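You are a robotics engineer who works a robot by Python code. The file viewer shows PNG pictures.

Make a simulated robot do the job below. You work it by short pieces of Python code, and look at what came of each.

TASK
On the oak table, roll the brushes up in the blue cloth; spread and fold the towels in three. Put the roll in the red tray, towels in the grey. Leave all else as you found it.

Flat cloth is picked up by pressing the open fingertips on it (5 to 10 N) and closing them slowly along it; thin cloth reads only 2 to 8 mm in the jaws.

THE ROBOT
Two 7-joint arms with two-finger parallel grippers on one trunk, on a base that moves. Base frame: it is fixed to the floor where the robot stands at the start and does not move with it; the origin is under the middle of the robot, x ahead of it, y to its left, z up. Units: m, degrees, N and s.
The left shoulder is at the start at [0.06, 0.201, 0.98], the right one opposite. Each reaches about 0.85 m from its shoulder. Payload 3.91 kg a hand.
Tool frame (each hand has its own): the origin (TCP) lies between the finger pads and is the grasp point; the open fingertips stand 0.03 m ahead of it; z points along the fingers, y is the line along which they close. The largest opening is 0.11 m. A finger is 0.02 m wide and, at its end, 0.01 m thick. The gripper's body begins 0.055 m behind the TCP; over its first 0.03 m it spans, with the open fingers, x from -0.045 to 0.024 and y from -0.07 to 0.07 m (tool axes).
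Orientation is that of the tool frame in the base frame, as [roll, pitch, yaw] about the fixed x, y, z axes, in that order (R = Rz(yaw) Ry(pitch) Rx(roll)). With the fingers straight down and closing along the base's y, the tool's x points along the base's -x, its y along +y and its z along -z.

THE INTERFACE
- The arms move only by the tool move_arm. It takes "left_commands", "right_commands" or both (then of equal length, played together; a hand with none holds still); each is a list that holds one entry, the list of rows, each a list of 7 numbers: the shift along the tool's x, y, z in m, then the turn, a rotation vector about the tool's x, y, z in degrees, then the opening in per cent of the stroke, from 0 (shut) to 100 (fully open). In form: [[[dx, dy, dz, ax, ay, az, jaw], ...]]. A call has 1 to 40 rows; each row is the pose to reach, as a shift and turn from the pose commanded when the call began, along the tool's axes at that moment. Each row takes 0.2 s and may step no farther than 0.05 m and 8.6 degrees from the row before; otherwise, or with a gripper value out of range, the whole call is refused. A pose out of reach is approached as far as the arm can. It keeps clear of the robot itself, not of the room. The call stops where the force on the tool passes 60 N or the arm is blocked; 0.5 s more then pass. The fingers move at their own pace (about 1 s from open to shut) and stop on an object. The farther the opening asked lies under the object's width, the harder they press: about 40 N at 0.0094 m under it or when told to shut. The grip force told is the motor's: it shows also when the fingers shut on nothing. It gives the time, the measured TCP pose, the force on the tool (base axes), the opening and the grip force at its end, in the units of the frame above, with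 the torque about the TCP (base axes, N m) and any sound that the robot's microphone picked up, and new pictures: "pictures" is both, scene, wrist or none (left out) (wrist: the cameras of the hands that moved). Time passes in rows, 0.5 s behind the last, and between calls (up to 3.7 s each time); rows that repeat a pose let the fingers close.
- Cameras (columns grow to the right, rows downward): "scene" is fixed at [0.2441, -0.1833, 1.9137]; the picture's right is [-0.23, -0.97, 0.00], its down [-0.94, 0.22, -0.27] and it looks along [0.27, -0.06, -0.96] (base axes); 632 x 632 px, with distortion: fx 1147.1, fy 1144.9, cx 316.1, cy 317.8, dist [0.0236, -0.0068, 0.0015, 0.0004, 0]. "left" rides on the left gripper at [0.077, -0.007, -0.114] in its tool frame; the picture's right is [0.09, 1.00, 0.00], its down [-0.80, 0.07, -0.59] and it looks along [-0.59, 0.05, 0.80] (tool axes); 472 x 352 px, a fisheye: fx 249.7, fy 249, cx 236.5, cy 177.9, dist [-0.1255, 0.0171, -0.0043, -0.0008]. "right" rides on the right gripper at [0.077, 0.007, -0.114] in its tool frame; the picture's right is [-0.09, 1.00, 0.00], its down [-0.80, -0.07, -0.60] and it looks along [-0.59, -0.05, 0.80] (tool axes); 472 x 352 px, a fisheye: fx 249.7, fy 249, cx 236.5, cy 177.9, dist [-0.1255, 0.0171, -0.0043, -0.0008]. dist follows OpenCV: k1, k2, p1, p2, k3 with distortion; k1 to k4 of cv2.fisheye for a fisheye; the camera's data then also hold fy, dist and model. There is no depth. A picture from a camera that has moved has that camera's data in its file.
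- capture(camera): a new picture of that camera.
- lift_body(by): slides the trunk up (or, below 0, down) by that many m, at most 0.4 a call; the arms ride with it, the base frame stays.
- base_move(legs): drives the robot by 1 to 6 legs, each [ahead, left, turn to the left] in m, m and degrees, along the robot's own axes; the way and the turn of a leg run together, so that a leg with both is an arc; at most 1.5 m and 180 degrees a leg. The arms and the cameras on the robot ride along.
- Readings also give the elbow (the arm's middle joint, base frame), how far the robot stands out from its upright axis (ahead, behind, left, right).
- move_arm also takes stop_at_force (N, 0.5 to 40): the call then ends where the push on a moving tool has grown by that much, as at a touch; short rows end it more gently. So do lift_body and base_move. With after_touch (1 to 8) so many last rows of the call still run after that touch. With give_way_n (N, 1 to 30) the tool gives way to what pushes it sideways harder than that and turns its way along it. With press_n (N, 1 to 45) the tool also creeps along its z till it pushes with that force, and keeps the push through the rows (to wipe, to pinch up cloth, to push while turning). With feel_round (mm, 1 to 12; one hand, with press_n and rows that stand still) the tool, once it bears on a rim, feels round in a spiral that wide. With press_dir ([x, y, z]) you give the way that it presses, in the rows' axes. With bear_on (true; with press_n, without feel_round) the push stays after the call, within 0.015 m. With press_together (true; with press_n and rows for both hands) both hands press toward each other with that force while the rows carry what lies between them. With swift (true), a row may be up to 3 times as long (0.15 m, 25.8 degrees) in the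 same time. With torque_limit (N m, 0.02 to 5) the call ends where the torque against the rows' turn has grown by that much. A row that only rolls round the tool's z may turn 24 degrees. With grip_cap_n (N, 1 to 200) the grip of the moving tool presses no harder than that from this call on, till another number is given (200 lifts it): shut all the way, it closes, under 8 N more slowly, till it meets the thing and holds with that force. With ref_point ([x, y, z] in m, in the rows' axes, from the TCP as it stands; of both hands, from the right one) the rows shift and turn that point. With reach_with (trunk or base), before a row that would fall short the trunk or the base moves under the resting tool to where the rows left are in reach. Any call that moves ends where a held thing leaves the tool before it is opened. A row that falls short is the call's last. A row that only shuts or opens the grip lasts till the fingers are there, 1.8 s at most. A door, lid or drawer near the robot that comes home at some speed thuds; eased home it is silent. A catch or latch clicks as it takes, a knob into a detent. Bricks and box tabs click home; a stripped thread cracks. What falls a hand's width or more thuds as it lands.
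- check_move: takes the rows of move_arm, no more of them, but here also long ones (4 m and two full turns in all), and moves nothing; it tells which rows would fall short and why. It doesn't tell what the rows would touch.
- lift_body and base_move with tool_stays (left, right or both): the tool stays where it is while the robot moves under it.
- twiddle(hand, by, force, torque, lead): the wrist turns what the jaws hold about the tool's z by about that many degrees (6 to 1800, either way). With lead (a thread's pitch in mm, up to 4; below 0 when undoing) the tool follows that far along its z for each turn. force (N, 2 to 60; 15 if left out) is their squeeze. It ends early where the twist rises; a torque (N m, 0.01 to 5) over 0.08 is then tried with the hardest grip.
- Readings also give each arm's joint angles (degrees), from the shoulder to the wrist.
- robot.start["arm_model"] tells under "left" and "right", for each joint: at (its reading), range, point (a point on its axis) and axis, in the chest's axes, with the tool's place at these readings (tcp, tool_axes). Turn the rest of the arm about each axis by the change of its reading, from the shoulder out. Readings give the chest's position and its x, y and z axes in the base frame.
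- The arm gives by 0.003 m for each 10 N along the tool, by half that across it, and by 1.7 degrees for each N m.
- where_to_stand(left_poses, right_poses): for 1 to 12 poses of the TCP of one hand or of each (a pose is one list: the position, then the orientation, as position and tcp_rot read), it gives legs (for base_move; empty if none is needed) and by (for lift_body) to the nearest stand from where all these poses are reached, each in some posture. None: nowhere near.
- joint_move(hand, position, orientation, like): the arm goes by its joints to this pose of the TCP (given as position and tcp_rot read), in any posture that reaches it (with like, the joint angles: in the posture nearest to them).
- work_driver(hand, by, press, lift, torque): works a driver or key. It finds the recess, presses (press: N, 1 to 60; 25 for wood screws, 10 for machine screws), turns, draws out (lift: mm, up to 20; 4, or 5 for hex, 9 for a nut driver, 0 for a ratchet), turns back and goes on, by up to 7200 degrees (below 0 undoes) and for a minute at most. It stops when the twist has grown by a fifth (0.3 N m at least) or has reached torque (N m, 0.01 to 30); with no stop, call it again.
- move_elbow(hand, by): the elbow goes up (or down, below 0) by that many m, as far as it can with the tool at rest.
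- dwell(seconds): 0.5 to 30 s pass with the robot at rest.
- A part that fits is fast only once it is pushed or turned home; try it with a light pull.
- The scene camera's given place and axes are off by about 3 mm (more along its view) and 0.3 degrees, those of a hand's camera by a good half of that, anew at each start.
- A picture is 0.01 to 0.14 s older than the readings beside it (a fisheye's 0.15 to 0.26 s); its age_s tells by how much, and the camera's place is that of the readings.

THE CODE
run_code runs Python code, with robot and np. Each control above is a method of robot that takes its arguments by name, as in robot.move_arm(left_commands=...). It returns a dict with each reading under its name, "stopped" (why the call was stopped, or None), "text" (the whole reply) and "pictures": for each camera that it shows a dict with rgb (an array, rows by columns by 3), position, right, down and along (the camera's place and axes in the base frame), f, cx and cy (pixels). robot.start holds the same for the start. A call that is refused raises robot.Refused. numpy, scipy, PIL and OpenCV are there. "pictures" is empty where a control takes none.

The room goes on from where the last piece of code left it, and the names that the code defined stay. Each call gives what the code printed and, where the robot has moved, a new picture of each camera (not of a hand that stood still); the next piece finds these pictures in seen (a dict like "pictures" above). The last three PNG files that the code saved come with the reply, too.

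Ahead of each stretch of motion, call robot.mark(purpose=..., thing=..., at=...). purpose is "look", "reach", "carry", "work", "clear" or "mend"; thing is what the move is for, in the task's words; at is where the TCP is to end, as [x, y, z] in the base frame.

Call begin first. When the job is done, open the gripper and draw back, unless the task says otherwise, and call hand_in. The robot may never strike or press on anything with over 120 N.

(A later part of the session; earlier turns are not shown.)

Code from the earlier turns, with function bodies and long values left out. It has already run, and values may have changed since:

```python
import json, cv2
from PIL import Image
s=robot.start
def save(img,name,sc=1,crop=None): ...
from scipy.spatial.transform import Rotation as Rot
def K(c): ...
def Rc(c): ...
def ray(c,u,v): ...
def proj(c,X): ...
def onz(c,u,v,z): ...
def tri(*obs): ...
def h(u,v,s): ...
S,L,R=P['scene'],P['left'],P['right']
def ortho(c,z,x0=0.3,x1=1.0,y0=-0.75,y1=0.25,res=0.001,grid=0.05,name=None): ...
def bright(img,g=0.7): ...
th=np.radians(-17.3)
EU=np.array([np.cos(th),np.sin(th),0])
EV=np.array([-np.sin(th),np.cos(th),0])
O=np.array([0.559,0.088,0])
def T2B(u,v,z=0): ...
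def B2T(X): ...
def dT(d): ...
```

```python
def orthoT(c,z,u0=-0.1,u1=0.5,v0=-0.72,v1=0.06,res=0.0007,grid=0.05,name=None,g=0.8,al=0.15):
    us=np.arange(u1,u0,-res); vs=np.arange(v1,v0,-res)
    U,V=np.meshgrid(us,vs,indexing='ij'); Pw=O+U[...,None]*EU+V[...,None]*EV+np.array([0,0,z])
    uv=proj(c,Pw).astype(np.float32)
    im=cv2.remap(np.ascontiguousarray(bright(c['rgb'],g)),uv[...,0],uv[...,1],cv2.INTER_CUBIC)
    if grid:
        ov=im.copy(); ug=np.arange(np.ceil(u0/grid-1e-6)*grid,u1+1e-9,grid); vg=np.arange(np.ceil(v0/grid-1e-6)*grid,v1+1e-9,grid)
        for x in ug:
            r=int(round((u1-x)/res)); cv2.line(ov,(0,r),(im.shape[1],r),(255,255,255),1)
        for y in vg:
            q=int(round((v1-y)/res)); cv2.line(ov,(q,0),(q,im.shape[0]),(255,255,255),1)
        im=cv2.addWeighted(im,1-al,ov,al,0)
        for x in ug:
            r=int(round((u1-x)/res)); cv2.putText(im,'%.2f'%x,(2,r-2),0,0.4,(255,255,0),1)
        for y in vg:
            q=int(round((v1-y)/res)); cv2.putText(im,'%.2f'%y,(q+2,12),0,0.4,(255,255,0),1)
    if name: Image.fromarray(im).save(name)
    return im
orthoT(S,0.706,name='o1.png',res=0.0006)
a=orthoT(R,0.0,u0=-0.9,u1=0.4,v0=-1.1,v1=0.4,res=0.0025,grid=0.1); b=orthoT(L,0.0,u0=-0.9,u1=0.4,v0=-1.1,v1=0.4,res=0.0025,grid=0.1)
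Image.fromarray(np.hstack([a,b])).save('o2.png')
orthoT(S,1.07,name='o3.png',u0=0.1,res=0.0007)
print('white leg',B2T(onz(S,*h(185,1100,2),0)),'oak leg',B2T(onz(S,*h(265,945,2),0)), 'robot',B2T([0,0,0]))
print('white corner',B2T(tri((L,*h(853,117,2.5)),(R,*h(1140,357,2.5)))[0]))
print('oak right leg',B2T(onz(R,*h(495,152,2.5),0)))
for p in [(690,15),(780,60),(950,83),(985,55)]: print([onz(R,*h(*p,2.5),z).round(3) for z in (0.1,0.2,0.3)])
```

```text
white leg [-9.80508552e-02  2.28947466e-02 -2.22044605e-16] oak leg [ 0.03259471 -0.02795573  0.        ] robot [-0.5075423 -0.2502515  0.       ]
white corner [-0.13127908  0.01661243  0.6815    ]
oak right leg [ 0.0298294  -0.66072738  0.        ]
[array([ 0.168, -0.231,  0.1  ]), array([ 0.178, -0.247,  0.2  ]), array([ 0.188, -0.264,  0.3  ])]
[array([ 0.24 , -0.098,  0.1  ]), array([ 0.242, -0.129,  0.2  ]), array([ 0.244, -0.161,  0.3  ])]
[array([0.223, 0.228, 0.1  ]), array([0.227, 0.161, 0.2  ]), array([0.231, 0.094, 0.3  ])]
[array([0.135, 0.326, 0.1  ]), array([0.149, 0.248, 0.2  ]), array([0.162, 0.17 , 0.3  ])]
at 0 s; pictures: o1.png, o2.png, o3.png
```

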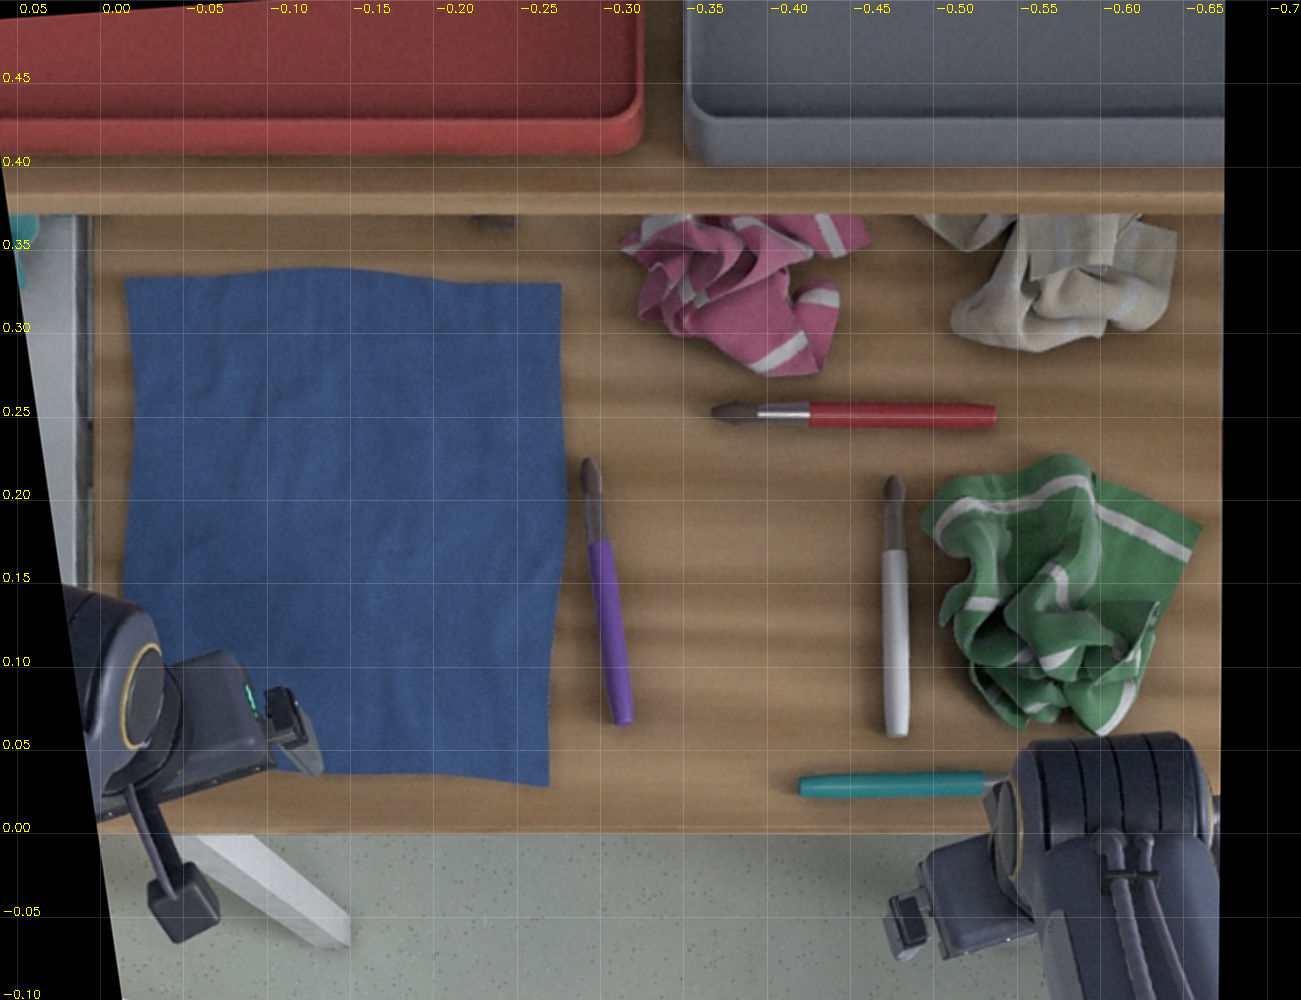

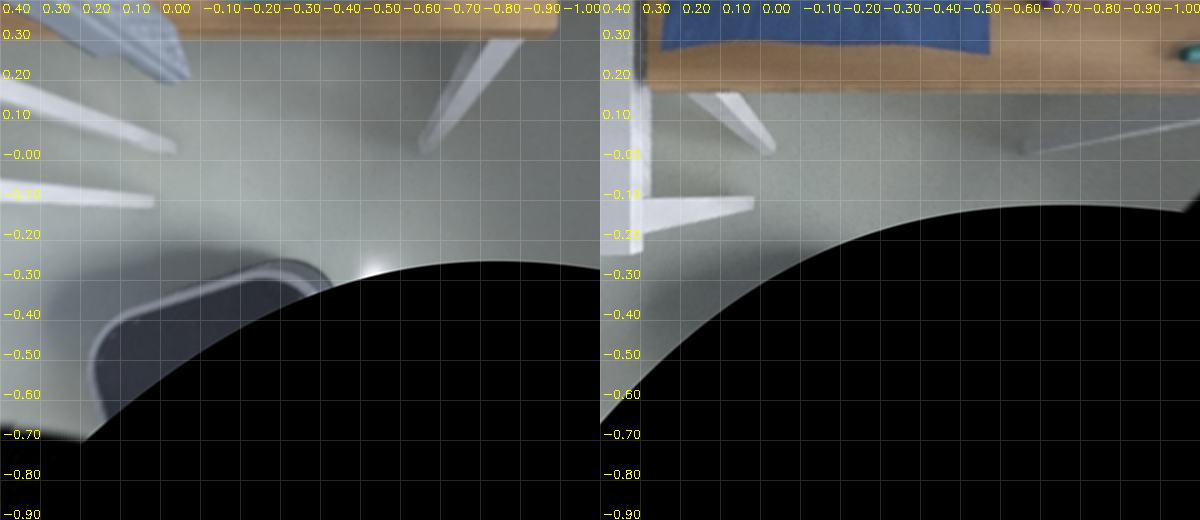

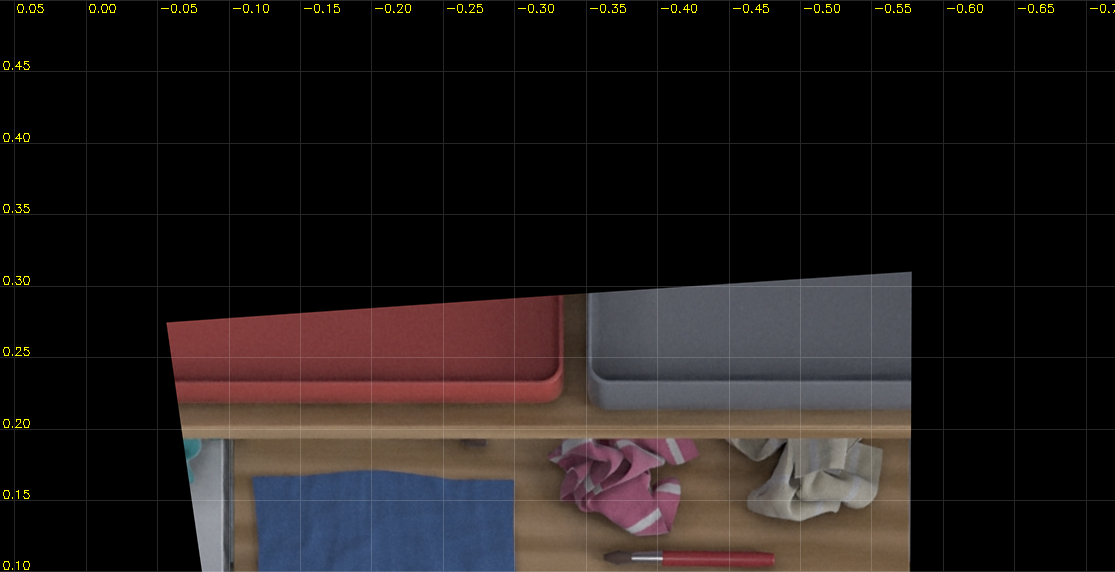

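```python
from scipy.spatial.transform import Slerp
RT=np.array([EU,EV,[0,0,1.]]).T   # table -> base
ZT=0.700
AM=s['arm_model']; ST={'r':s}
def pT(u,v,z): return T2B(u,v,z)
def ori(fwd=0,side=0,spin=0):
    # table-frame orientation: fingers down, spin about vertical (0: closing along v, camera to robot), then tip fingers forward (+u) by fwd and to the left (+v) by side
    R0=np.diag([-1.,1,-1])
    return Rot.from_euler('x',side,degrees=True).as_matrix()@Rot.from_euler('y',-fwd,degrees=True).as_matrix()@Rot.from_euler('z',spin,degrees=True).as_matrix()@R0
def meas(hand,r=None):
    r=r or ST['r']; return B2T(np.array(r[hand+'_position'])), RT.T@Rot.from_euler('xyz',r[hand+'_tcp_rot'],degrees=True).as_matrix()
def chest(r=None):
    r=r or ST['r']; C=np.array(r['chest axes']).T; u,_,vt=np.linalg.svd(C); return B2T(np.array(r['chest position'])), RT.T@u@vt
def fk(hand,q,ch):
    m=AM[hand]; Rr=np.eye(3); t=np.zeros(3); pts=[];axs=[]
    for i in range(7):
        p=np.array(m['point'][i]); a=np.array(m['axis'][i]); a=a/np.linalg.norm(a)
        pts.append(Rr@p+t); axs.append(Rr@a)
        Ri=Rot.from_rotvec(a*np.radians(q[i]-m['at'][i])).as_matrix()
        t=t+Rr@(p-Ri@p); Rr=Rr@Ri
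    tcp=Rr@np.array(m['tcp'])+t; Rt=Rr@np.array(m['tool_axes']).T
    c,C=ch
    return c+C@tcp, C@Rt, np.array(pts)@C.T+c, np.array(axs)@C.T
def ik(hand,p,Rm,q0,ch,it=30):
    q=np.array(q0,float); rg=np.array(AM[hand]['range'])
    for _ in range(it):
        tp,tR,pts,ax=fk(hand,q,ch)
        e=np.r_[p-tp,0.3*Rot.from_matrix(Rm@tR.T).as_rotvec()]
        if np.linalg.norm(e)<2e-4: break
        J=np.vstack([np.cross(ax,tp-pts).T,0.3*ax.T])
        free=np.ones(7,bool)
        for _2 in range(3):
            Jf=J*free; dq=Jf.T@np.linalg.solve(Jf@Jf.T+1e-4*np.eye(6),e)
            bad=((q<=rg[:,0]+2.01)&(dq<0))|((q>=rg[:,1]-2.01)&(dq>0))
            if not bad.any(): break
            free&=~bad
        dq=np.degrees(dq); dq*=min(1,12/max(abs(dq).max(),1e-9)); q=np.clip(q+dq,rg[:,0]+2,rg[:,1]-2)
    return q,float(np.linalg.norm(e))
SH_LO=np.array([0.217,-0.72,1.022]); SH_HI=np.array([0.47,0.05,1.043])
TR_LO=np.array([0.232,-0.69,1.04]); TR_HI=np.array([0.45,0.02,1.085])
def dbox(P_,lo,hi): return np.linalg.norm(np.maximum(np.maximum(lo-P_,P_-hi),0),axis=-1)
def body(hand,q,ch):
    tp,tR,pts,ax=fk(hand,q,ch); B=[]
    for a in np.linspace(0,1,10): B.append(np.r_[pts[3]*(1-a)+pts[5]*a,0.055])
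    for a in np.linspace(0,1,6): B.append(np.r_[pts[1]*(1-a)+pts[3]*a,0.06])
    for sg in (-1,1): B.append(np.r_[pts[5]+sg*0.025*ax[5],0.05])
    for zz in (-0.17,-0.14): B.append(np.r_[tp+tR@[0,0,zz],0.045])
    for x in (-0.045,0.024):
        for y in (-0.07,0,0.07):
            for zz in (-0.055,-0.10): B.append(np.r_[tp+tR@[x,y,zz],0.0])
    B.append(np.r_[tp+tR@[0.085,0,-0.125],0.025])
    return np.array(B)
def clear(hand,q,ch):
    B=body(hand,q,ch)
    sh=min((dbox(B[:,:3],SH_LO,SH_HI)-B[:,3]).min(),(dbox(B[:,:3],TR_LO,TR_HI)-B[:,3]).min())
    tb=(dbox(B[:,:3],np.array([0,-0.68,0.66]),np.array([0.45,0.8,ZT]))-B[:,3]).min()
    wl=(0.45-B[:,0]-B[:,3]).min()
    return round(float(sh),3),round(float(tb),3),round(float(wl),3)
def test(hand,p,Rm,ch,q0=None):
    q=np.array(q0 if q0 is not None else ST['r'][hand+'_joint angles'],float); tp,tR,_,_=fk(hand,q,ch)
    sl=Slerp([0,1],Rot.from_matrix([tR,Rm]))
    for a in np.linspace(0,1,12)[1:]: q,e=ik(hand,tp*(1-a)+np.array(p)*a,sl(a).as_matrix(),q,ch)
    return q.round(0),round(e,4),fk(hand,q,ch)[2][3].round(3),clear(hand,q,ch)
print(fk('left',s['left_joint angles'],chest())[0],meas('left')[0])
for bu,bz in [(-0.40,0.98),(-0.40,0.85),(-0.36,0.98),(-0.36,0.85)]:
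    ch=(np.array([bu,-0.28,bz]),np.eye(3)); print('---',bu,bz)
    print('purple',test('left',[0.13,-0.305,0.732],ori(0,0,0),ch))
    print('place L',test('left',[0.11,-0.14,0.74],ori(0,0,90),ch),test('left',[0.11,-0.14,0.74],ori(0,0,-90),ch))
    print('roll end',test('left',[0.11,-0.14,0.74],ori(-50,0,90),ch),test('left',[0.11,-0.14,0.74],ori(-50,0,-90),ch))
    print('5th',test('left',[0.385,-0.15,0.73],ori(40,0,0),ch))
    print('red',test('right',[0.25,-0.46,0.732],ori(15,0,90),ch))
    print('place R',test('right',[0.11,-0.14,0.74],ori(0,0,90),ch))
    print('beige',test('right',[0.31,-0.56,0.73],ori(35,0,0),ch))
```

```text
[-0.01649983 -0.10403169  0.91981213] [-0.0148091  -0.10411388  0.9186    ]
--- -0.4 0.98
purple (array([-28.,  69., -10.,  72., -12.,  48.,  33.]), 0.0, array([-0.064, -0.177,  1.145]), (0.062, 0.087, 0.256))
place L (array([-26.,  58., -30.,  91.,   9.,  38.,  91.]), 0.0, array([-0.083, -0.135,  1.19 ]), (0.077, 0.095, 0.27)) (array([ -2.,  54.,   5.,  91., -37.,  44., -56.]), 0.0, array([-0.069, -0.019,  1.171]), (0.071, 0.095, 0.27))
roll end (array([ -9.,  87., -26.,  34.,  10., 112.,  94.]), 0.0, array([-0.009, -0.122,  1.017]), (0.055, 0.022, 0.128)) (array([  0.,  85.,   8.,  34., -19., 113., -75.]), 0.0001, array([-0.005, -0.066,  1.006]), (0.058, 0.022, 0.128))
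5th (array([ -9.,  81., -16.,  42., -22.,  20.,  23.]), 0.0001, array([-0.012, -0.108,  1.046]), (0.042, 0.046, 0.066))
red (array([  7.,  65.,  14.,  67., -50.,  43., -60.]), 0.0, array([-0.039, -0.567,  1.104]), (0.031, 0.067, 0.147))
place R (array([-24.,  79.,  22.,  59., -45.,  63., -32.]), 0.0001, array([-0.037, -0.377,  1.085]), (0.065, 0.095, 0.269))
beige (array([  8.,  64.,  -5.,  66., -28.,  14.,  10.]), 0.0, array([-0.041, -0.573,  1.105]), (0.054, 0.059, 0.135))
--- -0.4 0.85
purple (array([-32.,  56.,  -9.,  71., -12.,  63.,  33.]), 0.0, array([-0.104, -0.154,  1.078]), (0.062, 0.087, 0.256))
place L (array([-33.,  44., -33.,  89.,   3.,  55.,  96.]), 0.0, array([-0.145, -0.114,  1.123]), (0.077, 0.095, 0.27)) (array([ -6.,  40.,   8.,  89., -29.,  60., -61.]), 0.0, array([-0.126, -0.01 ,  1.102]), (0.072, 0.095, 0.27))
roll end (array([-10.,  66., -10.,  48.,  -3., 113., 101.]), 0.0257, array([-0.038, -0.082,  0.999]), (0.062, 0.029, 0.148)) (array([-15.,  68., -23.,  49.,   6., 113., -84.]), 0.0253, array([-0.041, -0.111,  1.   ]), (0.065, 0.025, 0.149))
5th (array([-13.,  68., -13.,  45., -21.,  31.,  19.]), 0.0, array([-0.036, -0.098,  0.992]), (0.06, 0.046, 0.066))
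red (array([  4.,  52.,  18.,  66., -43.,  56., -65.]), 0.0, array([-0.075, -0.57 ,  1.038]), (0.039, 0.067, 0.147))
place R (array([-27.,  68.,  25.,  56., -40.,  77., -34.]), 0.0001, array([-0.062, -0.391,  1.017]), (0.066, 0.095, 0.269))
beige (array([  6.,  50.,  -0.,  67., -27.,  27.,   8.]), 0.0, array([-0.083, -0.58 ,  1.044]), (0.066, 0.059, 0.135))
--- -0.36 0.98
purple (array([-31.,  65., -10.,  82., -13.,  42.,  37.]), 0.0, array([-0.039, -0.179,  1.167]), (0.061, 0.087, 0.255))
place L (array([-28.,  55., -30., 100.,   9.,  33.,  92.]), 0.0, array([-0.058, -0.135,  1.208]), (0.077, 0.095, 0.27)) (array([ -4.,  50.,   4., 100., -39.,  39., -51.]), 0.0, array([-0.042, -0.019,  1.189]), (0.07, 0.095, 0.27))
roll end (array([-14.,  80., -27.,  53.,  10., 102.,  92.]), 0.0, array([ 0.021, -0.131,  1.064]), (0.033, 0.022, 0.128)) (array([  3.,  77.,  11.,  53., -20., 103., -70.]), 0.0, array([ 0.028, -0.038,  1.044]), (0.038, 0.022, 0.128))
5th (array([-14.,  75., -21.,  58., -24.,  11.,  29.]), 0.0, array([ 0.016, -0.12 ,  1.087]), (0.025, 0.046, 0.066))
red (array([  7.,  59.,  12.,  79., -53.,  37., -53.]), 0.0, array([-0.013, -0.574,  1.131]), (0.027, 0.067, 0.147))
place R (array([-24.,  76.,  22.,  69., -46.,  59., -25.]), 0.0001, array([-0.004, -0.382,  1.106]), (0.064, 0.095, 0.267))
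beige (array([  6.,  59., -10.,  77., -29.,   6.,  14.]), 0.0, array([-0.013, -0.568,  1.133]), (0.045, 0.059, 0.135))
--- -0.36 0.85
purple (array([-35.,  52.,  -9.,  81., -12.,  59.,  36.]), 0.0, array([-0.085, -0.149,  1.1  ]), (0.062, 0.087, 0.255))
place L (array([-37.,  39., -34.,  98.,   1.,  51.,  97.]), 0.0, array([-0.131, -0.108,  1.14 ]), (0.077, 0.095, 0.27)) (array([ -7.,  35.,   8.,  98., -29.,  56., -58.]), 0.0, array([-0.111, -0.004,  1.119]), (0.071, 0.095, 0.27))
roll end (array([-19.,  66., -29.,  57.,  10., 113.,  93.]), 0.0, array([-0.01 , -0.127,  1.014]), (0.056, 0.022, 0.128)) (array([ -4.,  63.,   5.,  57., -11., 113., -71.]), 0.0001, array([-1.000e-03, -4.600e-02,  1.001e+00]), (0.059, 0.022, 0.128))
5th (array([-16.,  61., -17.,  61., -23.,  24.,  24.]), 0.0, array([-0.018, -0.099,  1.033]), (0.047, 0.046, 0.066))
red (array([  5.,  46.,  17.,  78., -44.,  51., -60.]), 0.0, array([-0.058, -0.58 ,  1.063]), (0.036, 0.067, 0.147))
place R (array([-27.,  64.,  26.,  67., -40.,  73., -28.]), 0.0001, array([-0.032, -0.402,  1.038]), (0.065, 0.095, 0.268))
beige (array([  5.,  44.,  -3.,  79., -29.,  22.,  11.]), 0.0, array([-0.066, -0.583,  1.071]), (0.063, 0.059, 0.135))
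at 0 s; pictures: none, as the robot has not moved
```

```python
LOG=[]
def upd(r):
    ST['r']=r; LOG.append({k:v for k,v in r.items() if k not in('pictures','text')}); return r
def show(r=None,hands=('left','right')):
    r=r or ST['r']
    print('t',r['time_s'],'stopped:',r['stopped'],'chest',chest(r)[0].round(3))
    for hd in hands:
        p,Rm=meas(hd,r)
        print(' ',hd,'p',p.round(4),'z',Rm[:,2].round(2),'y',Rm[:,1].round(2),'F',(RT.T@np.array(r[hd+'_ft_force'])).round(1),'w',r[hd+'_grip_width'],'gf',r[hd+'_grip_force'],'q',np.round(r[hd+'_joint angles']).astype(int).tolist(),'clr',clear(hd,r[hd+'_joint angles'],chest(r)))
    known=('time_s','left_','right_','trunk','robot x','stands','chest')
    for ln in r['text'].split('\n'):
        if not ln.startswith(known): print('  >',ln)
def mark(purpose,thing,p): robot.mark(purpose=purpose,thing=thing,at=[round(float(x),3) for x in T2B(*p)])
def drive(u,v,head=-17.3,**kw):
    x,y,hd=ST['r']['robot x, y, heading']; d=T2B(u,v)[:2]-[x,y]; t=np.radians(head-hd); a=-np.radians(hd)-t/2
    l=np.array([[np.cos(a),-np.sin(a)],[np.sin(a),np.cos(a)]])@d/np.sinc(t/2/np.pi)
    return upd(robot.base_move(legs=[[float(l[0]),float(l[1]),float(np.degrees(t))]],**kw))
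mark('reach','brushes',[0.127,-0.285,0.92])
r=drive(-0.385,-0.28); show()
```

```text
t 1.5 stopped: None chest [-0.385 -0.28   0.98 ]
  left p [ 0.1268 -0.287   0.9196] z [ 0.  0. -1.] y [0. 1. 0.] F [-0.2  0.4  0. ] w 0.11 gf 0.1 q [-34, 48, -9, 75, -12, 68, 32] clr (0.047, 0.276, 0.262)
  right p [-0.0519 -0.6681  0.8977] z [ 0.  0. -1.] y [0. 1. 0.] F [0.2 0.1 0.2] w 0.11 gf 0.0 q [22, 6, -4, 114, -22, 53, -14] clr (0.222, 0.254, 0.448)
at 1 s; pictures: scene, right, left
```

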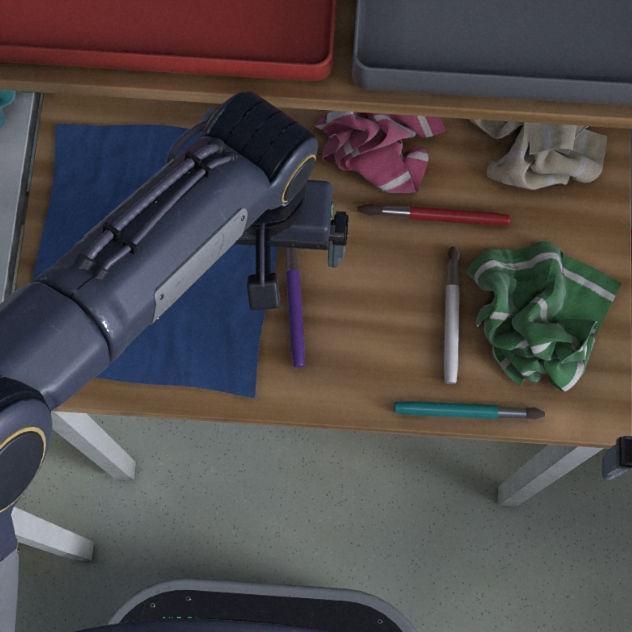

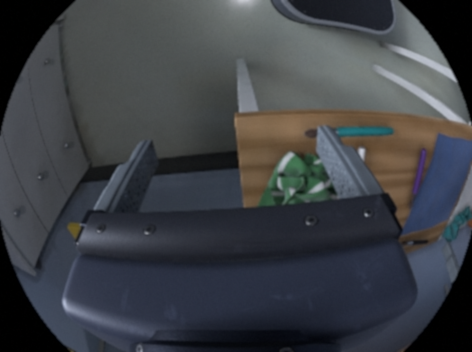

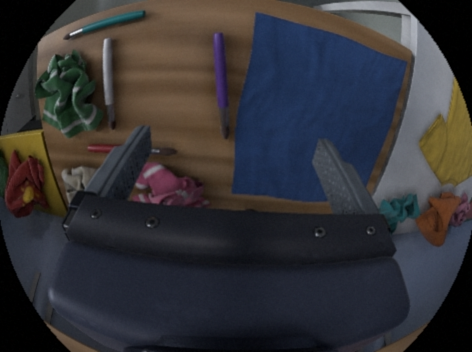

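```python
S0,L0,R0=S,L,R
S1,L1,R1=seen['scene'],seen['left'],seen['right']
save(bright(R1['rgb']),'r.png',6,crop=(330,110,472,290))
save(bright(L1['rgb']),'l.png',2.7)
a=orthoT(L1,0.706,res=0.001);b=orthoT(R1,0.706,res=0.001)
Image.fromarray(np.hstack([a,b])).save('o1.png')
```

```text
at 1 s; pictures: r.png, l.png, o1.png
```

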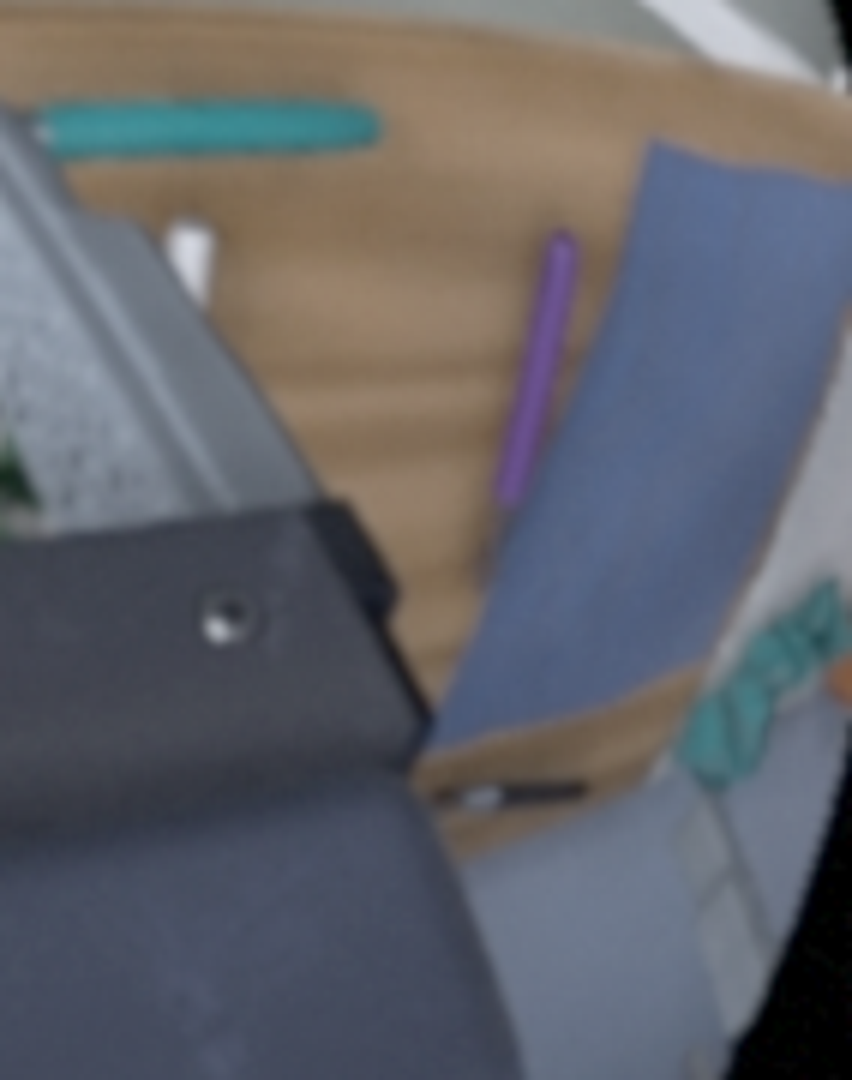

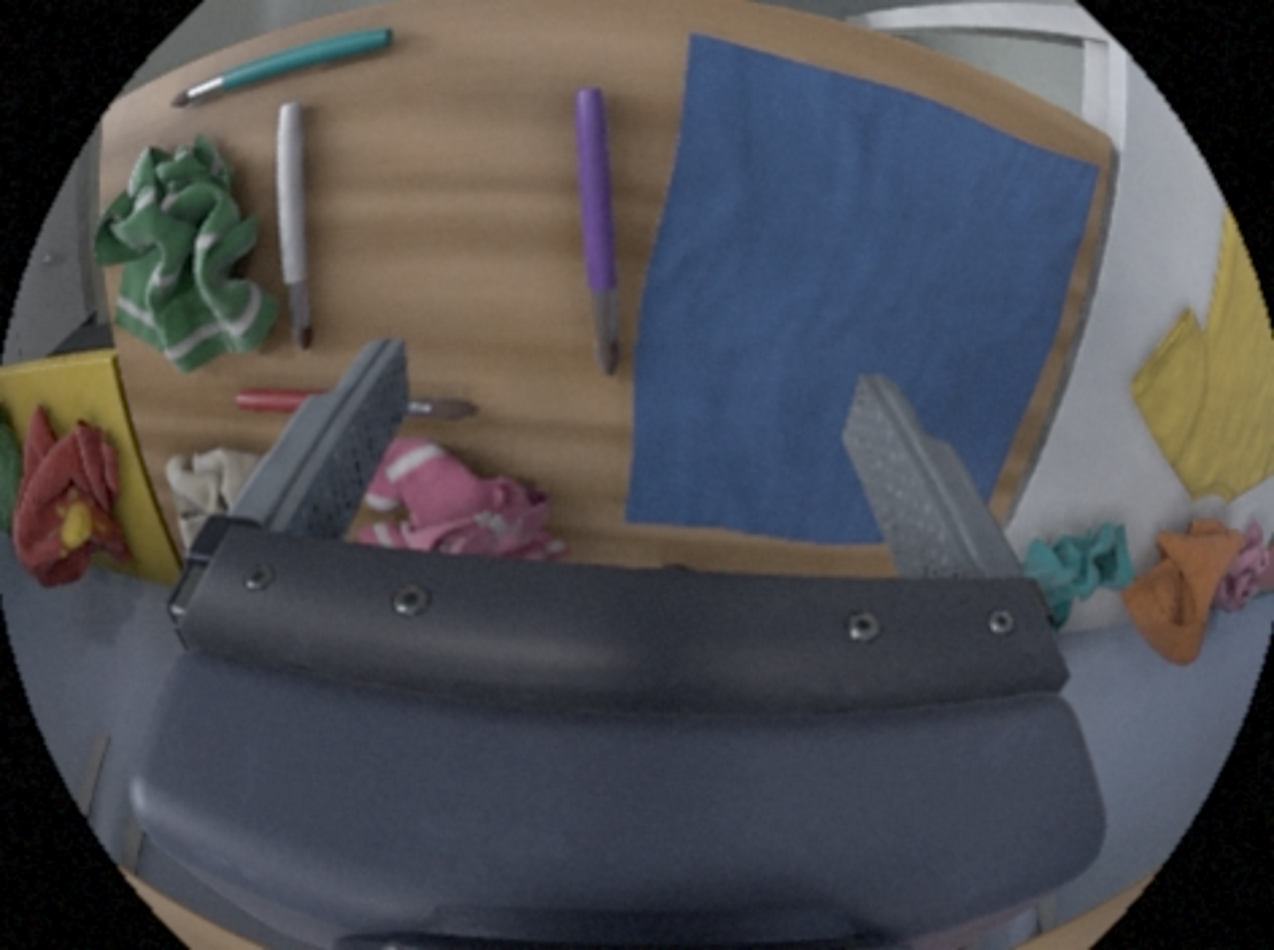

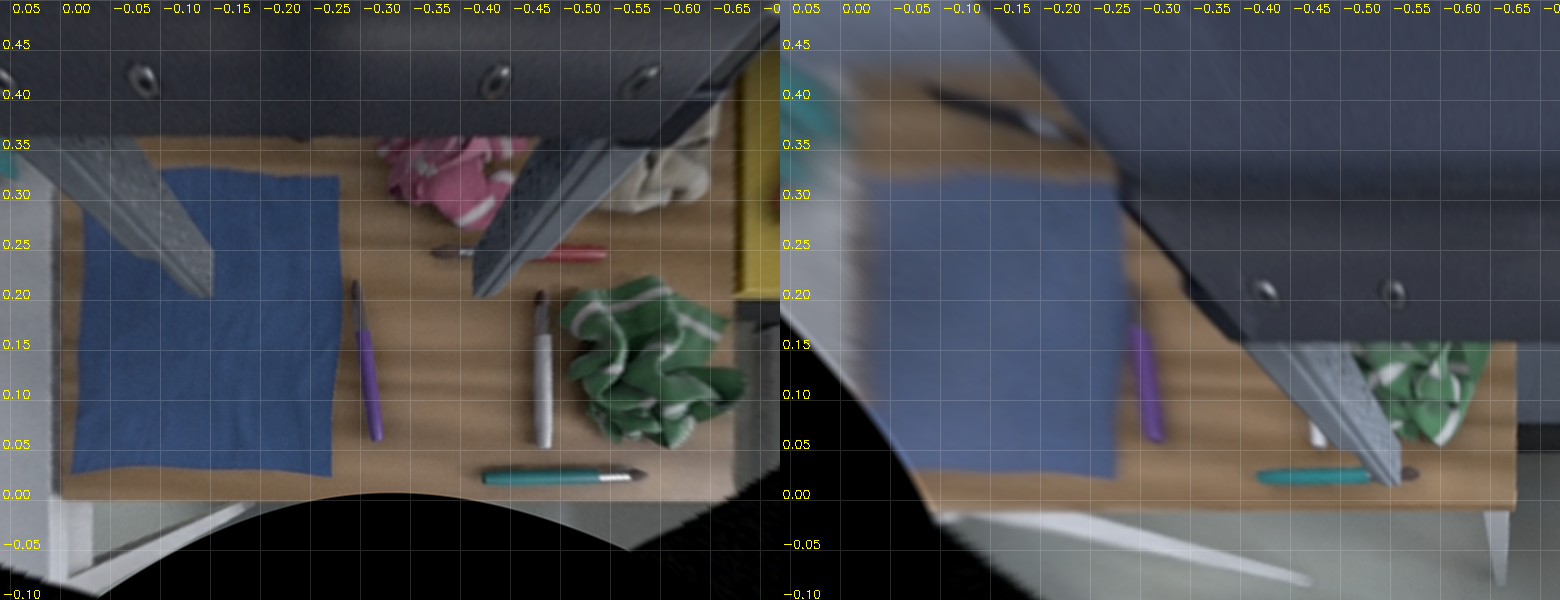

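```python
def triT(*obs):
    X,e=tri(*obs); return B2T(X).round(4),e
def onT(c,u,v,z=ZT): return B2T(onz(c,u,v,z))
print('cloth nr',triT((S0,*h(510,796,2)),(L0,*h(301,183,2.5)),(L1,*h(692,33,2.7))))
print('cloth nl',triT((L0,*h(706,324,2.5)),(L1,*h(1098,168,2.7))))
print('cloth fr',triT((S0,*h(565,281,2)),(L1,*h(627,521,2.7))))
print('purple end',triT((S0,*h(598,733,2)),(L0,*h(229,224,2.5)),(L1,*h(589,89,2.7))))
print('purple ferrule',triT((S0,*h(586,541,2)),(L0,*h(230,372,2.5)),(L1,*h(603,290,2.7))))
print('white end',triT((S0,*h(901,766,2)),(R0,*h(611,422,2.5)),(L1,*h(290,103,2.7))))
print('white fer',triT((S0,*h(904,570,2)),(L1,*h(295,283,2.7))))
print('teal end',triT((S0,*h(790,815,2)),(R0,*h(725,401,2.5)),(L1,*h(392,37,2.7))))
print('teal fer',triT((S0,*h(996,825,2)),(R0,*h(537,371,2.5)),(L1,*h(222,80,2.7))))
print('red end',triT((S0,*h(1019,439,2)),(L0,*h(57,371,2.5)),(L1,*h(236,401,2.7))))
print('red tip',triT((S0,*h(715,417,2)),(L1,*h(477,409,2.7))))
for nm,c,uv in [('L1',L1,h(122,870,2.7)),('L1',L1,h(255,948,2.7)),('L1',L1,h(1148,878,2.7)),('L1',L1,h(1030,948,2.7))]:
    o,d=ray(c,*uv); o=B2T(o); d=dT(d); print(nm,o.round(3),d.round(3),[ (u,round(o[2]+(u-o[0])*d[2]/d[0],3)) for u in (0.2,0.3,0.44)])

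CMD={}
def sync(hand,jaw=None):
    p,Rm=meas(hand); CMD[hand]=[p,Rm,CMD[hand][2] if (jaw is None and hand in CMD) else (jaw if jaw is not None else 100.)]
sync('left');sync('right')
def J(w): return float(np.clip(w/0.11*100,0,100))
def dense(start,wps,rad=0.04):
    # wps: (p,R,jaw) with None = keep; corners rounded; returns dense poses
    pts=[[np.array(start[0],float),start[1],start[2]]]
    for w in wps:
        w=list(w)+[None]*(3-len(w)); l=pts[-1]
        pts.append([l[0] if w[0] is None else np.array(w[0],float), l[1] if w[1] is None else w[1], l[2] if w[2] is None else w[2]])
    def lerp(a,b,t): return [a[0]*(1-t)+b[0]*t, Rot.from_rotvec(t*Rot.from_matrix(b[1]@a[1].T).as_rotvec()).as_matrix()@a[1], a[2]*(1-t)+b[2]*t]
    out=[pts[0]]; cur=pts[0]
    for i in range(1,len(pts)):
        if i<len(pts)-1:
            l1=np.linalg.norm(pts[i][0]-pts[i-1][0]); l2=np.linalg.norm(pts[i+1][0]-pts[i][0])
            f1=min(0.5,rad/max(l1,1e-6)); f2=min(0.5,rad/max(l2,1e-6))
            a=lerp(pts[i],pts[i-1],f1); b=lerp(pts[i],pts[i+1],f2)
            out+=[lerp(cur,a,t) for t in np.linspace(0,1,25)[1:]]
            out+=[lerp(lerp(a,pts[i],t),lerp(pts[i],b,t),t) for t in np.linspace(0,1,17)[1:]]; cur=b
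        else: out+=[lerp(cur,pts[i],t) for t in np.linspace(0,1,25)[1:]]
    return out,lerp
def path(hand,wps,step=0.04,ang=7.8,rad=0.04,n=None,start=None,ease=True):
    D,lerp=dense(start or CMD[hand],wps,rad)
    c=[0]
    for a,b in zip(D[:-1],D[1:]):
        c.append(c[-1]+max(np.linalg.norm(b[0]-a[0])/step,np.degrees(Rot.from_matrix(b[1]@a[1].T).magnitude())/ang,abs(b[2]-a[2])/40,1e-6))
    c=np.array(c); N=n or int(np.ceil(c[-1]+(1.2 if ease else 0)-1e-6)); N=max(N,1)
    w=np.ones(N)
    if ease and N>=3: w[0]=0.55; w[-1]=0.3; w[-2]=min(w[-2],0.8) if N>=4 else w[-2]
    if c[-1]/w.sum()>1.06: return path(hand,wps,step,ang,rad,N+1,start,ease)
    out=[]
    for t in np.cumsum(w)/w.sum()*c[-1]:
        i=min(max(np.searchsorted(c,t),1),len(c)-1); out.append(lerp(D[i-1],D[i],min(1,(t-c[i-1])/(c[i]-c[i-1]))))
    return out
def hold(pose,n,jaw=None): return [[pose[0],pose[1],pose[2] if jaw is None else jaw] for _ in range(n)]
def rows(hand,Ps):
    p0,R0_,_=CMD[hand]
    return [[*map(float,R0_.T@(p-p0)),*map(float,np.degrees(Rot.from_matrix(R0_.T@Rm).as_rotvec())),float(np.clip(j,0,100))] for p,Rm,j in Ps]
def sim(hand,Ps,ch=None,q=None):
    ch=ch or chest(); q=np.array(ST['r'][hand+'_joint angles'] if q is None else q,float); cl=[];em=0
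    for p,Rm,j in Ps:
        q,e=ik(hand,p,Rm,q,ch); cl.append(clear(hand,q,ch)); em=max(em,e)
    cl=np.array(cl); print(' sim',hand,len(Ps),'rows; min clr shelf/table/wall',cl.min(0),'at',cl.argmin(0),'err',round(em,4),'q',q.round().astype(int).tolist()); return q
def chk(left=None,right=None):
    kw={}
    n=max(len(left or []),len(right or []))
    for hd,Ps in (('left',left),('right',right)):
        if Ps: sim(hd,Ps); Ps=Ps+hold(Ps[-1],n-len(Ps)); kw[hd+'_commands']=[rows(hd,Ps)[:40]]
    print(' check:',robot.check_move(**kw)['text'])
def run(left=None,right=None,quiet=False,**kw):
    n=max(len(left or []),len(right or [])); A={}
    for hd,Ps in (('left',left),('right',right)):
        if Ps: A[hd]=Ps+hold(Ps[-1],n-len(Ps))
    for i in range(0,n,40):
        k=dict(kw)
        for hd,Ps in A.items(): k[hd+'_commands']=[rows(hd,Ps[i:i+40])]
        r=upd(robot.move_arm(**k))
        for hd,Ps in A.items():
            last=Ps[i:i+40][-1]; p,Rm=meas(hd); err=np.linalg.norm(p-last[0]); ea=np.degrees(Rot.from_matrix(Rm@last[1].T).magnitude())
            if r['stopped'] or 'press_n' in kw or err>0.006 or ea>2.5:
                CMD[hd]=[p,Rm,last[2]]
                if not(r['stopped'] or 'press_n' in kw): print('!! off',hd,err,ea)
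            else: CMD[hd]=[last[0],last[1],last[2]]
        if r['stopped']: break
    if not quiet: show(r,tuple(A))
    return r
Pp=path('left',[([0.135,-0.305,0.78],ori(0,0,7.5),J(0.034)),([0.135,-0.305,0.742],)])
chk(left=Pp)
```

```text
cloth nr (array([ 0.0248, -0.27  ,  0.7097]), [0.0022, 0.0012, 0.0013])
cloth nl (array([ 0.028 , -0.0143,  0.7092]), [0.0001, 0.0001])
cloth fr (array([ 0.3379, -0.2758,  0.6886]), [0.0008, 0.0008])
purple end (array([ 0.0607, -0.3153,  0.7149]), [0.0029, 0.0018, 0.0013])
purple ferrule (array([ 0.1704, -0.3008,  0.7117]), [0.0023, 0.0002, 0.0021])
white end (array([ 0.0546, -0.481 ,  0.7077]), [0.0047, 0.0025, 0.0027])
white fer (array([ 0.163 , -0.4745,  0.7205]), [0.0018, 0.0018])
teal end (array([ 0.0245, -0.4204,  0.7081]), [0.0029, 0.0013, 0.0018])
teal fer (array([ 0.0249, -0.5303,  0.7158]), [0.0035, 0.0022, 0.0016])
red end (array([ 0.2443, -0.5382,  0.714 ]), [0.004, 0.0022, 0.0025])
red tip (array([ 0.2507, -0.3686,  0.7051]), [0.003, 0.003])
L1 [ 0.05  -0.293  1.034] [ 0.754 -0.656 -0.031] [(0.2, np.float64(1.028)), (0.3, np.float64(1.024)), (0.44, np.float64(1.018))]
L1 [ 0.05  -0.293  1.034] [ 0.884 -0.466 -0.032] [(0.2, np.float64(1.029)), (0.3, np.float64(1.025)), (0.44, np.float64(1.02))]
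L1 [ 0.05  -0.293  1.034] [ 0.644  0.765 -0.027] [(0.2, np.float64(1.028)), (0.3, np.float64(1.024)), (0.44, np.float64(1.018))]
L1 [ 0.05  -0.293  1.034] [ 0.786  0.618 -0.026] [(0.2, np.float64(1.029)), (0.3, np.float64(1.026)), (0.44, np.float64(1.021))]
 sim left 6 rows; min clr shelf/table/wall [0.021 0.097 0.251] at [2 5 4] err 0.0001 q [-30, 67, -11, 75, -11, 47, 41]
 check: every row is in reach
at 1 s; pictures: scene
```

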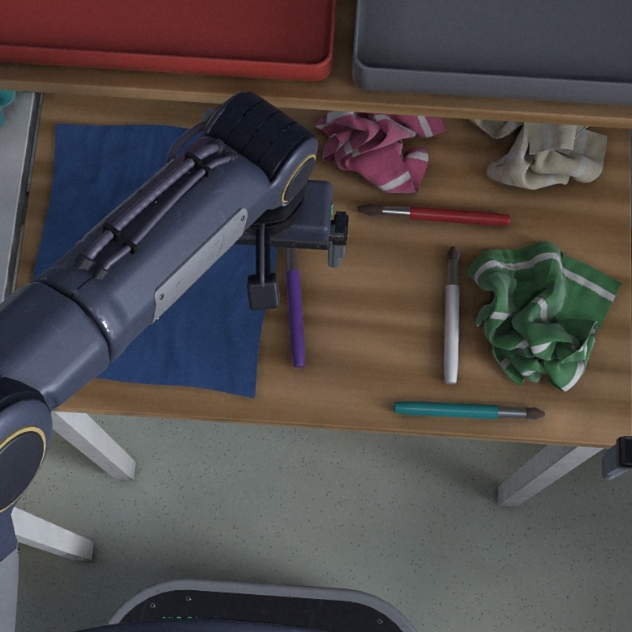

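```python
ZT=0.705
mark('reach','purple brush',[0.128,-0.3065,0.737])
Pp=path('left',[([0.126,-0.3065,0.80],ori(0,0,7.4),J(0.031)),([0.128,-0.3065,0.755],)])
r=run(left=Pp,pictures='wrist')
c=r['pictures']['left']; save(bright(c['rgb']),'l.png',2.5)
orthoT(c,0.712,u0=0.03,u1=0.25,v0=-0.42,v1=-0.2,res=0.0003,grid=0.01,name='o1.png')
```

```text
t 3.7 stopped: None chest [-0.384 -0.281  0.98 ]
  left p [ 0.1283 -0.3069  0.7558] z [-0.  0. -1.] y [-0.12  0.99  0.  ] F [-0.2 -0.2  0.3] w 0.031 gf 0.0 q [-31, 64, -11, 78, -11, 48, 41] clr (0.047, 0.107, 0.259)
  > left joints allow a turn about the tool's z of: [240.0, -170.0]
at 4 s; pictures: scene, left, l.png, o1.png
```

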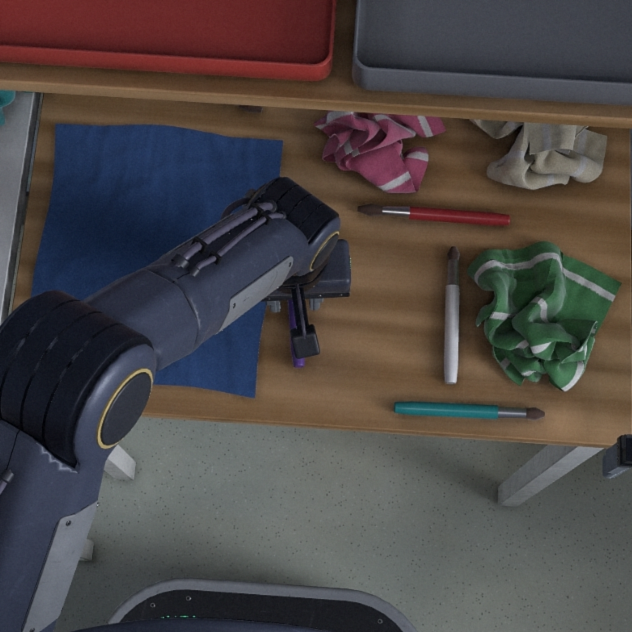

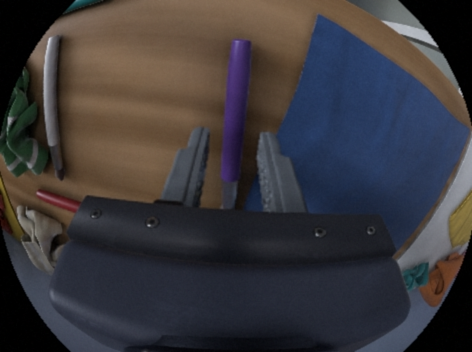

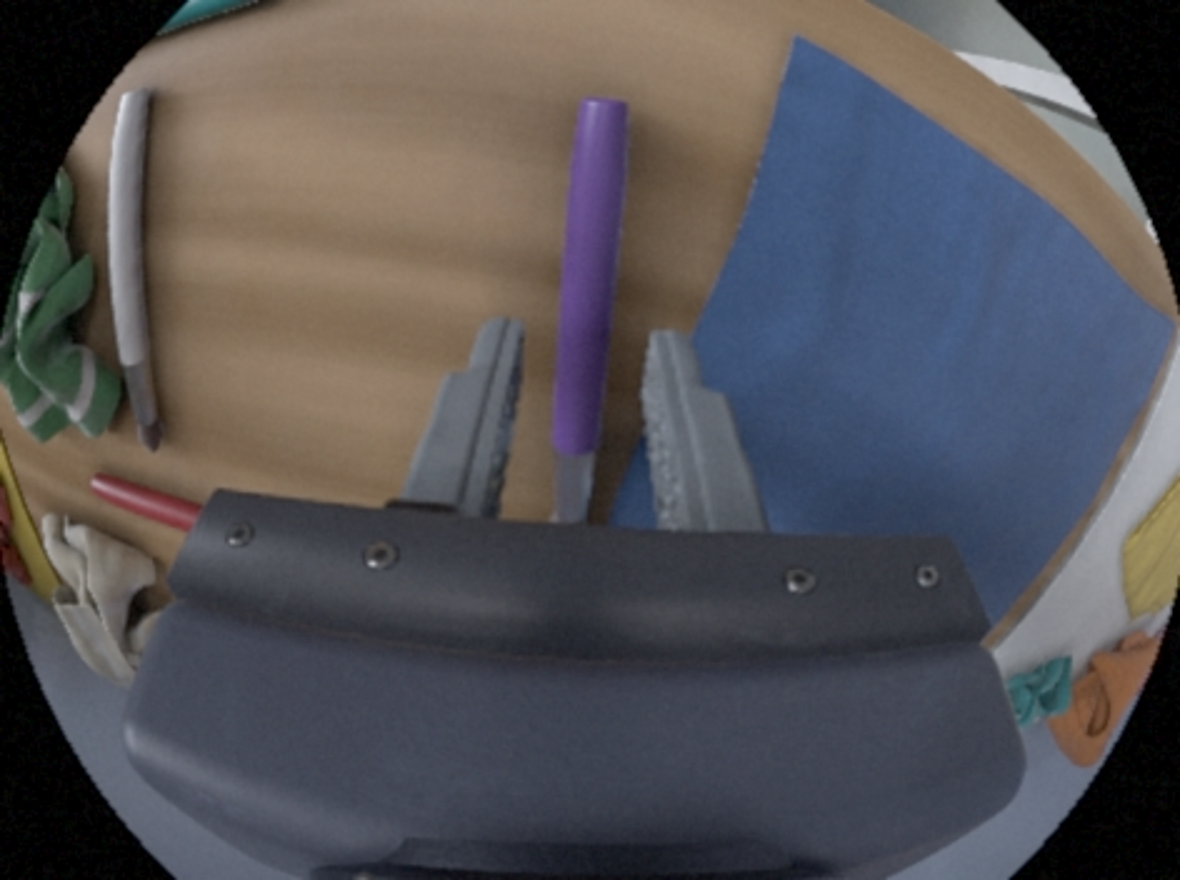

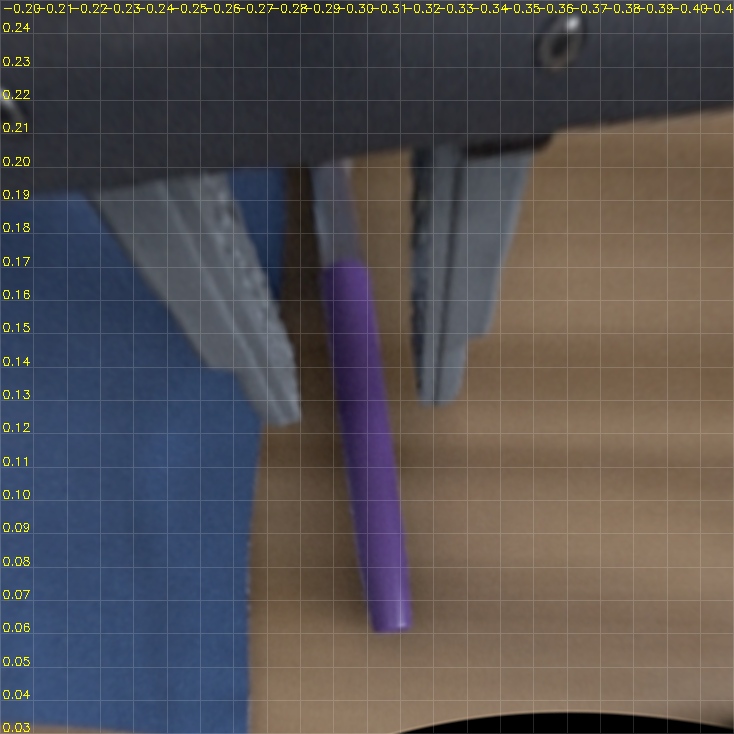

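```python
Pp=path('left',[([0.128,-0.3068,0.724],)],step=0.005,ease=False)
r=run(left=Pp,stop_at_force=3,pictures='none')
```

```text
t 5.8 stopped: stopped in row 7 (left hand): the force on the tool changed by as much as was asked; the commanded pose now lies on the row's line, as far along as the tool got chest [-0.384 -0.281  0.98 ]
  left p [ 0.1282 -0.3068  0.7299] z [-0.  0. -1.] y [-0.12  0.99  0.  ] F [-0.2 -0.2 -0.1] w 0.031 gf 0.1 q [-31, 67, -11, 77, -11, 45, 41] clr (0.064, 0.081, 0.259)
  > left joints allow a turn about the tool's z of: [240.0, -170.0]
  > stopped in row 7 (left hand): the force on the tool changed by as much as was asked; the commanded pose now lies on the row's line, as far along as the tool got
at 6 s; pictures: scene, left
```

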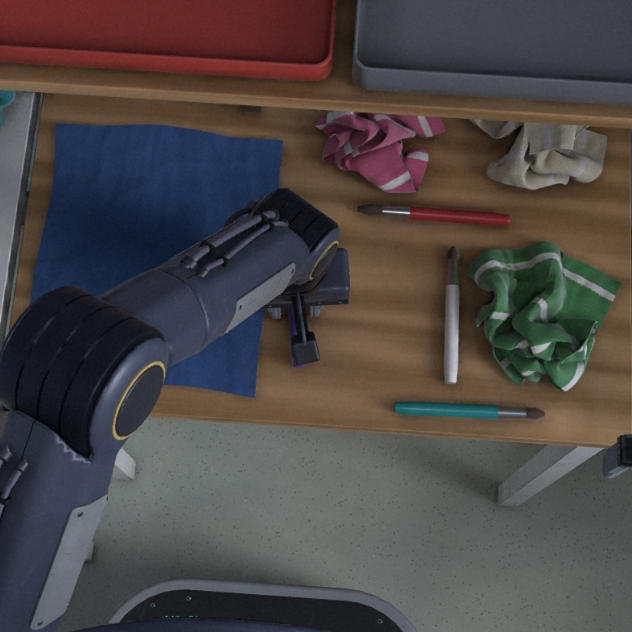

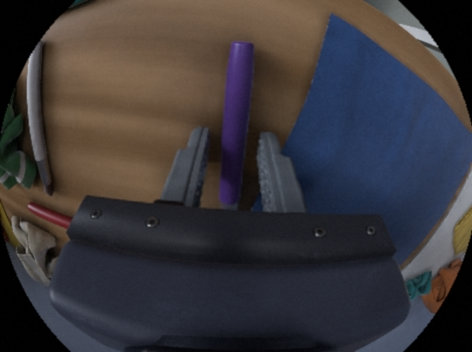

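```python
ZT=0.700
p,Rm,_=CMD['left']; g=[np.array([p[0],p[1],0.7318]),Rm,0.]
r=run(left=[[g[0],Rm,J(0.031)]]+hold(g,2),grip_cap_n=15,pictures='none')
mark('carry','purple brush',[0.150,-0.129,0.735])
Pl=path('left',[([0.128,-0.3068,0.775],ori(0,0,0)),([0.148,-0.135,0.772],ori(0,0,-88)),([0.150,-0.129,0.7355],ori(0,0,-90))],rad=0.025)
Pr=path('right',[([0.11,-0.479,0.82],ori(0,0,1),J(0.030)),([0.115,-0.479,0.755],)],n=len(Pl))
sim('left',Pl);sim('right',Pr)
r=run(left=Pl,right=Pr,pictures='wrist')
cl,cr=r['pictures']['left'],r['pictures']['right']
save(bright(cl['rgb']),'l.png',2.5)
orthoT(cl,0.707,u0=-0.05,u1=0.5,v0=-0.5,v1=0.05,res=0.0006,name='o2.png')
orthoT(cr,0.707,u0=-0.02,u1=0.25,v0=-0.6,v1=-0.38,res=0.0003,grid=0.02,name='o1.png')
```

```text
t 9.1 stopped: None chest [-0.384 -0.281  0.98 ]
  left p [ 0.1278 -0.3066  0.7317] z [-0. -0. -1.] y [-0.13  0.99 -0.  ] F [ 0.  -1.1  2.1] w 0.0141 gf 11.7 q [-30, 67, -11, 77, -11, 45, 41] clr (0.063, 0.088, 0.259)
  > left joints allow a turn about the tool's z of: [240.0, -170.0]
 sim left 15 rows; min clr shelf/table/wall [0.023 0.09  0.225] at [11 14  9] err 0.0002 q [1, 56, 8, 85, -38, 47, -58]
 sim right 15 rows; min clr shelf/table/wall [0.049 0.11  0.275] at [11 14 14] err 0.0001 q [1, 48, 0, 94, -31, 42, 23]
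t 13.6 stopped: None chest [-0.383 -0.28   0.98 ]
  left p [ 0.1486 -0.1278  0.7336] z [ 0. -0. -1.] y [1. 0. 0.] F [-0.3 -0.3 -0.2] w 0.0141 gf 12.2 q [1, 56, 7, 86, -38, 46, -58] clr (0.05, 0.09, 0.233)
  right p [ 0.1153 -0.4789  0.7549] z [-0.  0. -1.] y [-0.01  1.    0.  ] F [-0.1  0.1  0. ] w 0.031 gf 0.0 q [0, 48, -1, 95, -30, 42, 22] clr (0.061, 0.111, 0.276)
  > left joints allow a turn about the tool's z of: [130.0, -290.0]
  > right joints allow a turn about the tool's z of: [220.0, -220.0]
at 14 s; pictures: scene, right, left, l.png, o2.png, o1.png
```

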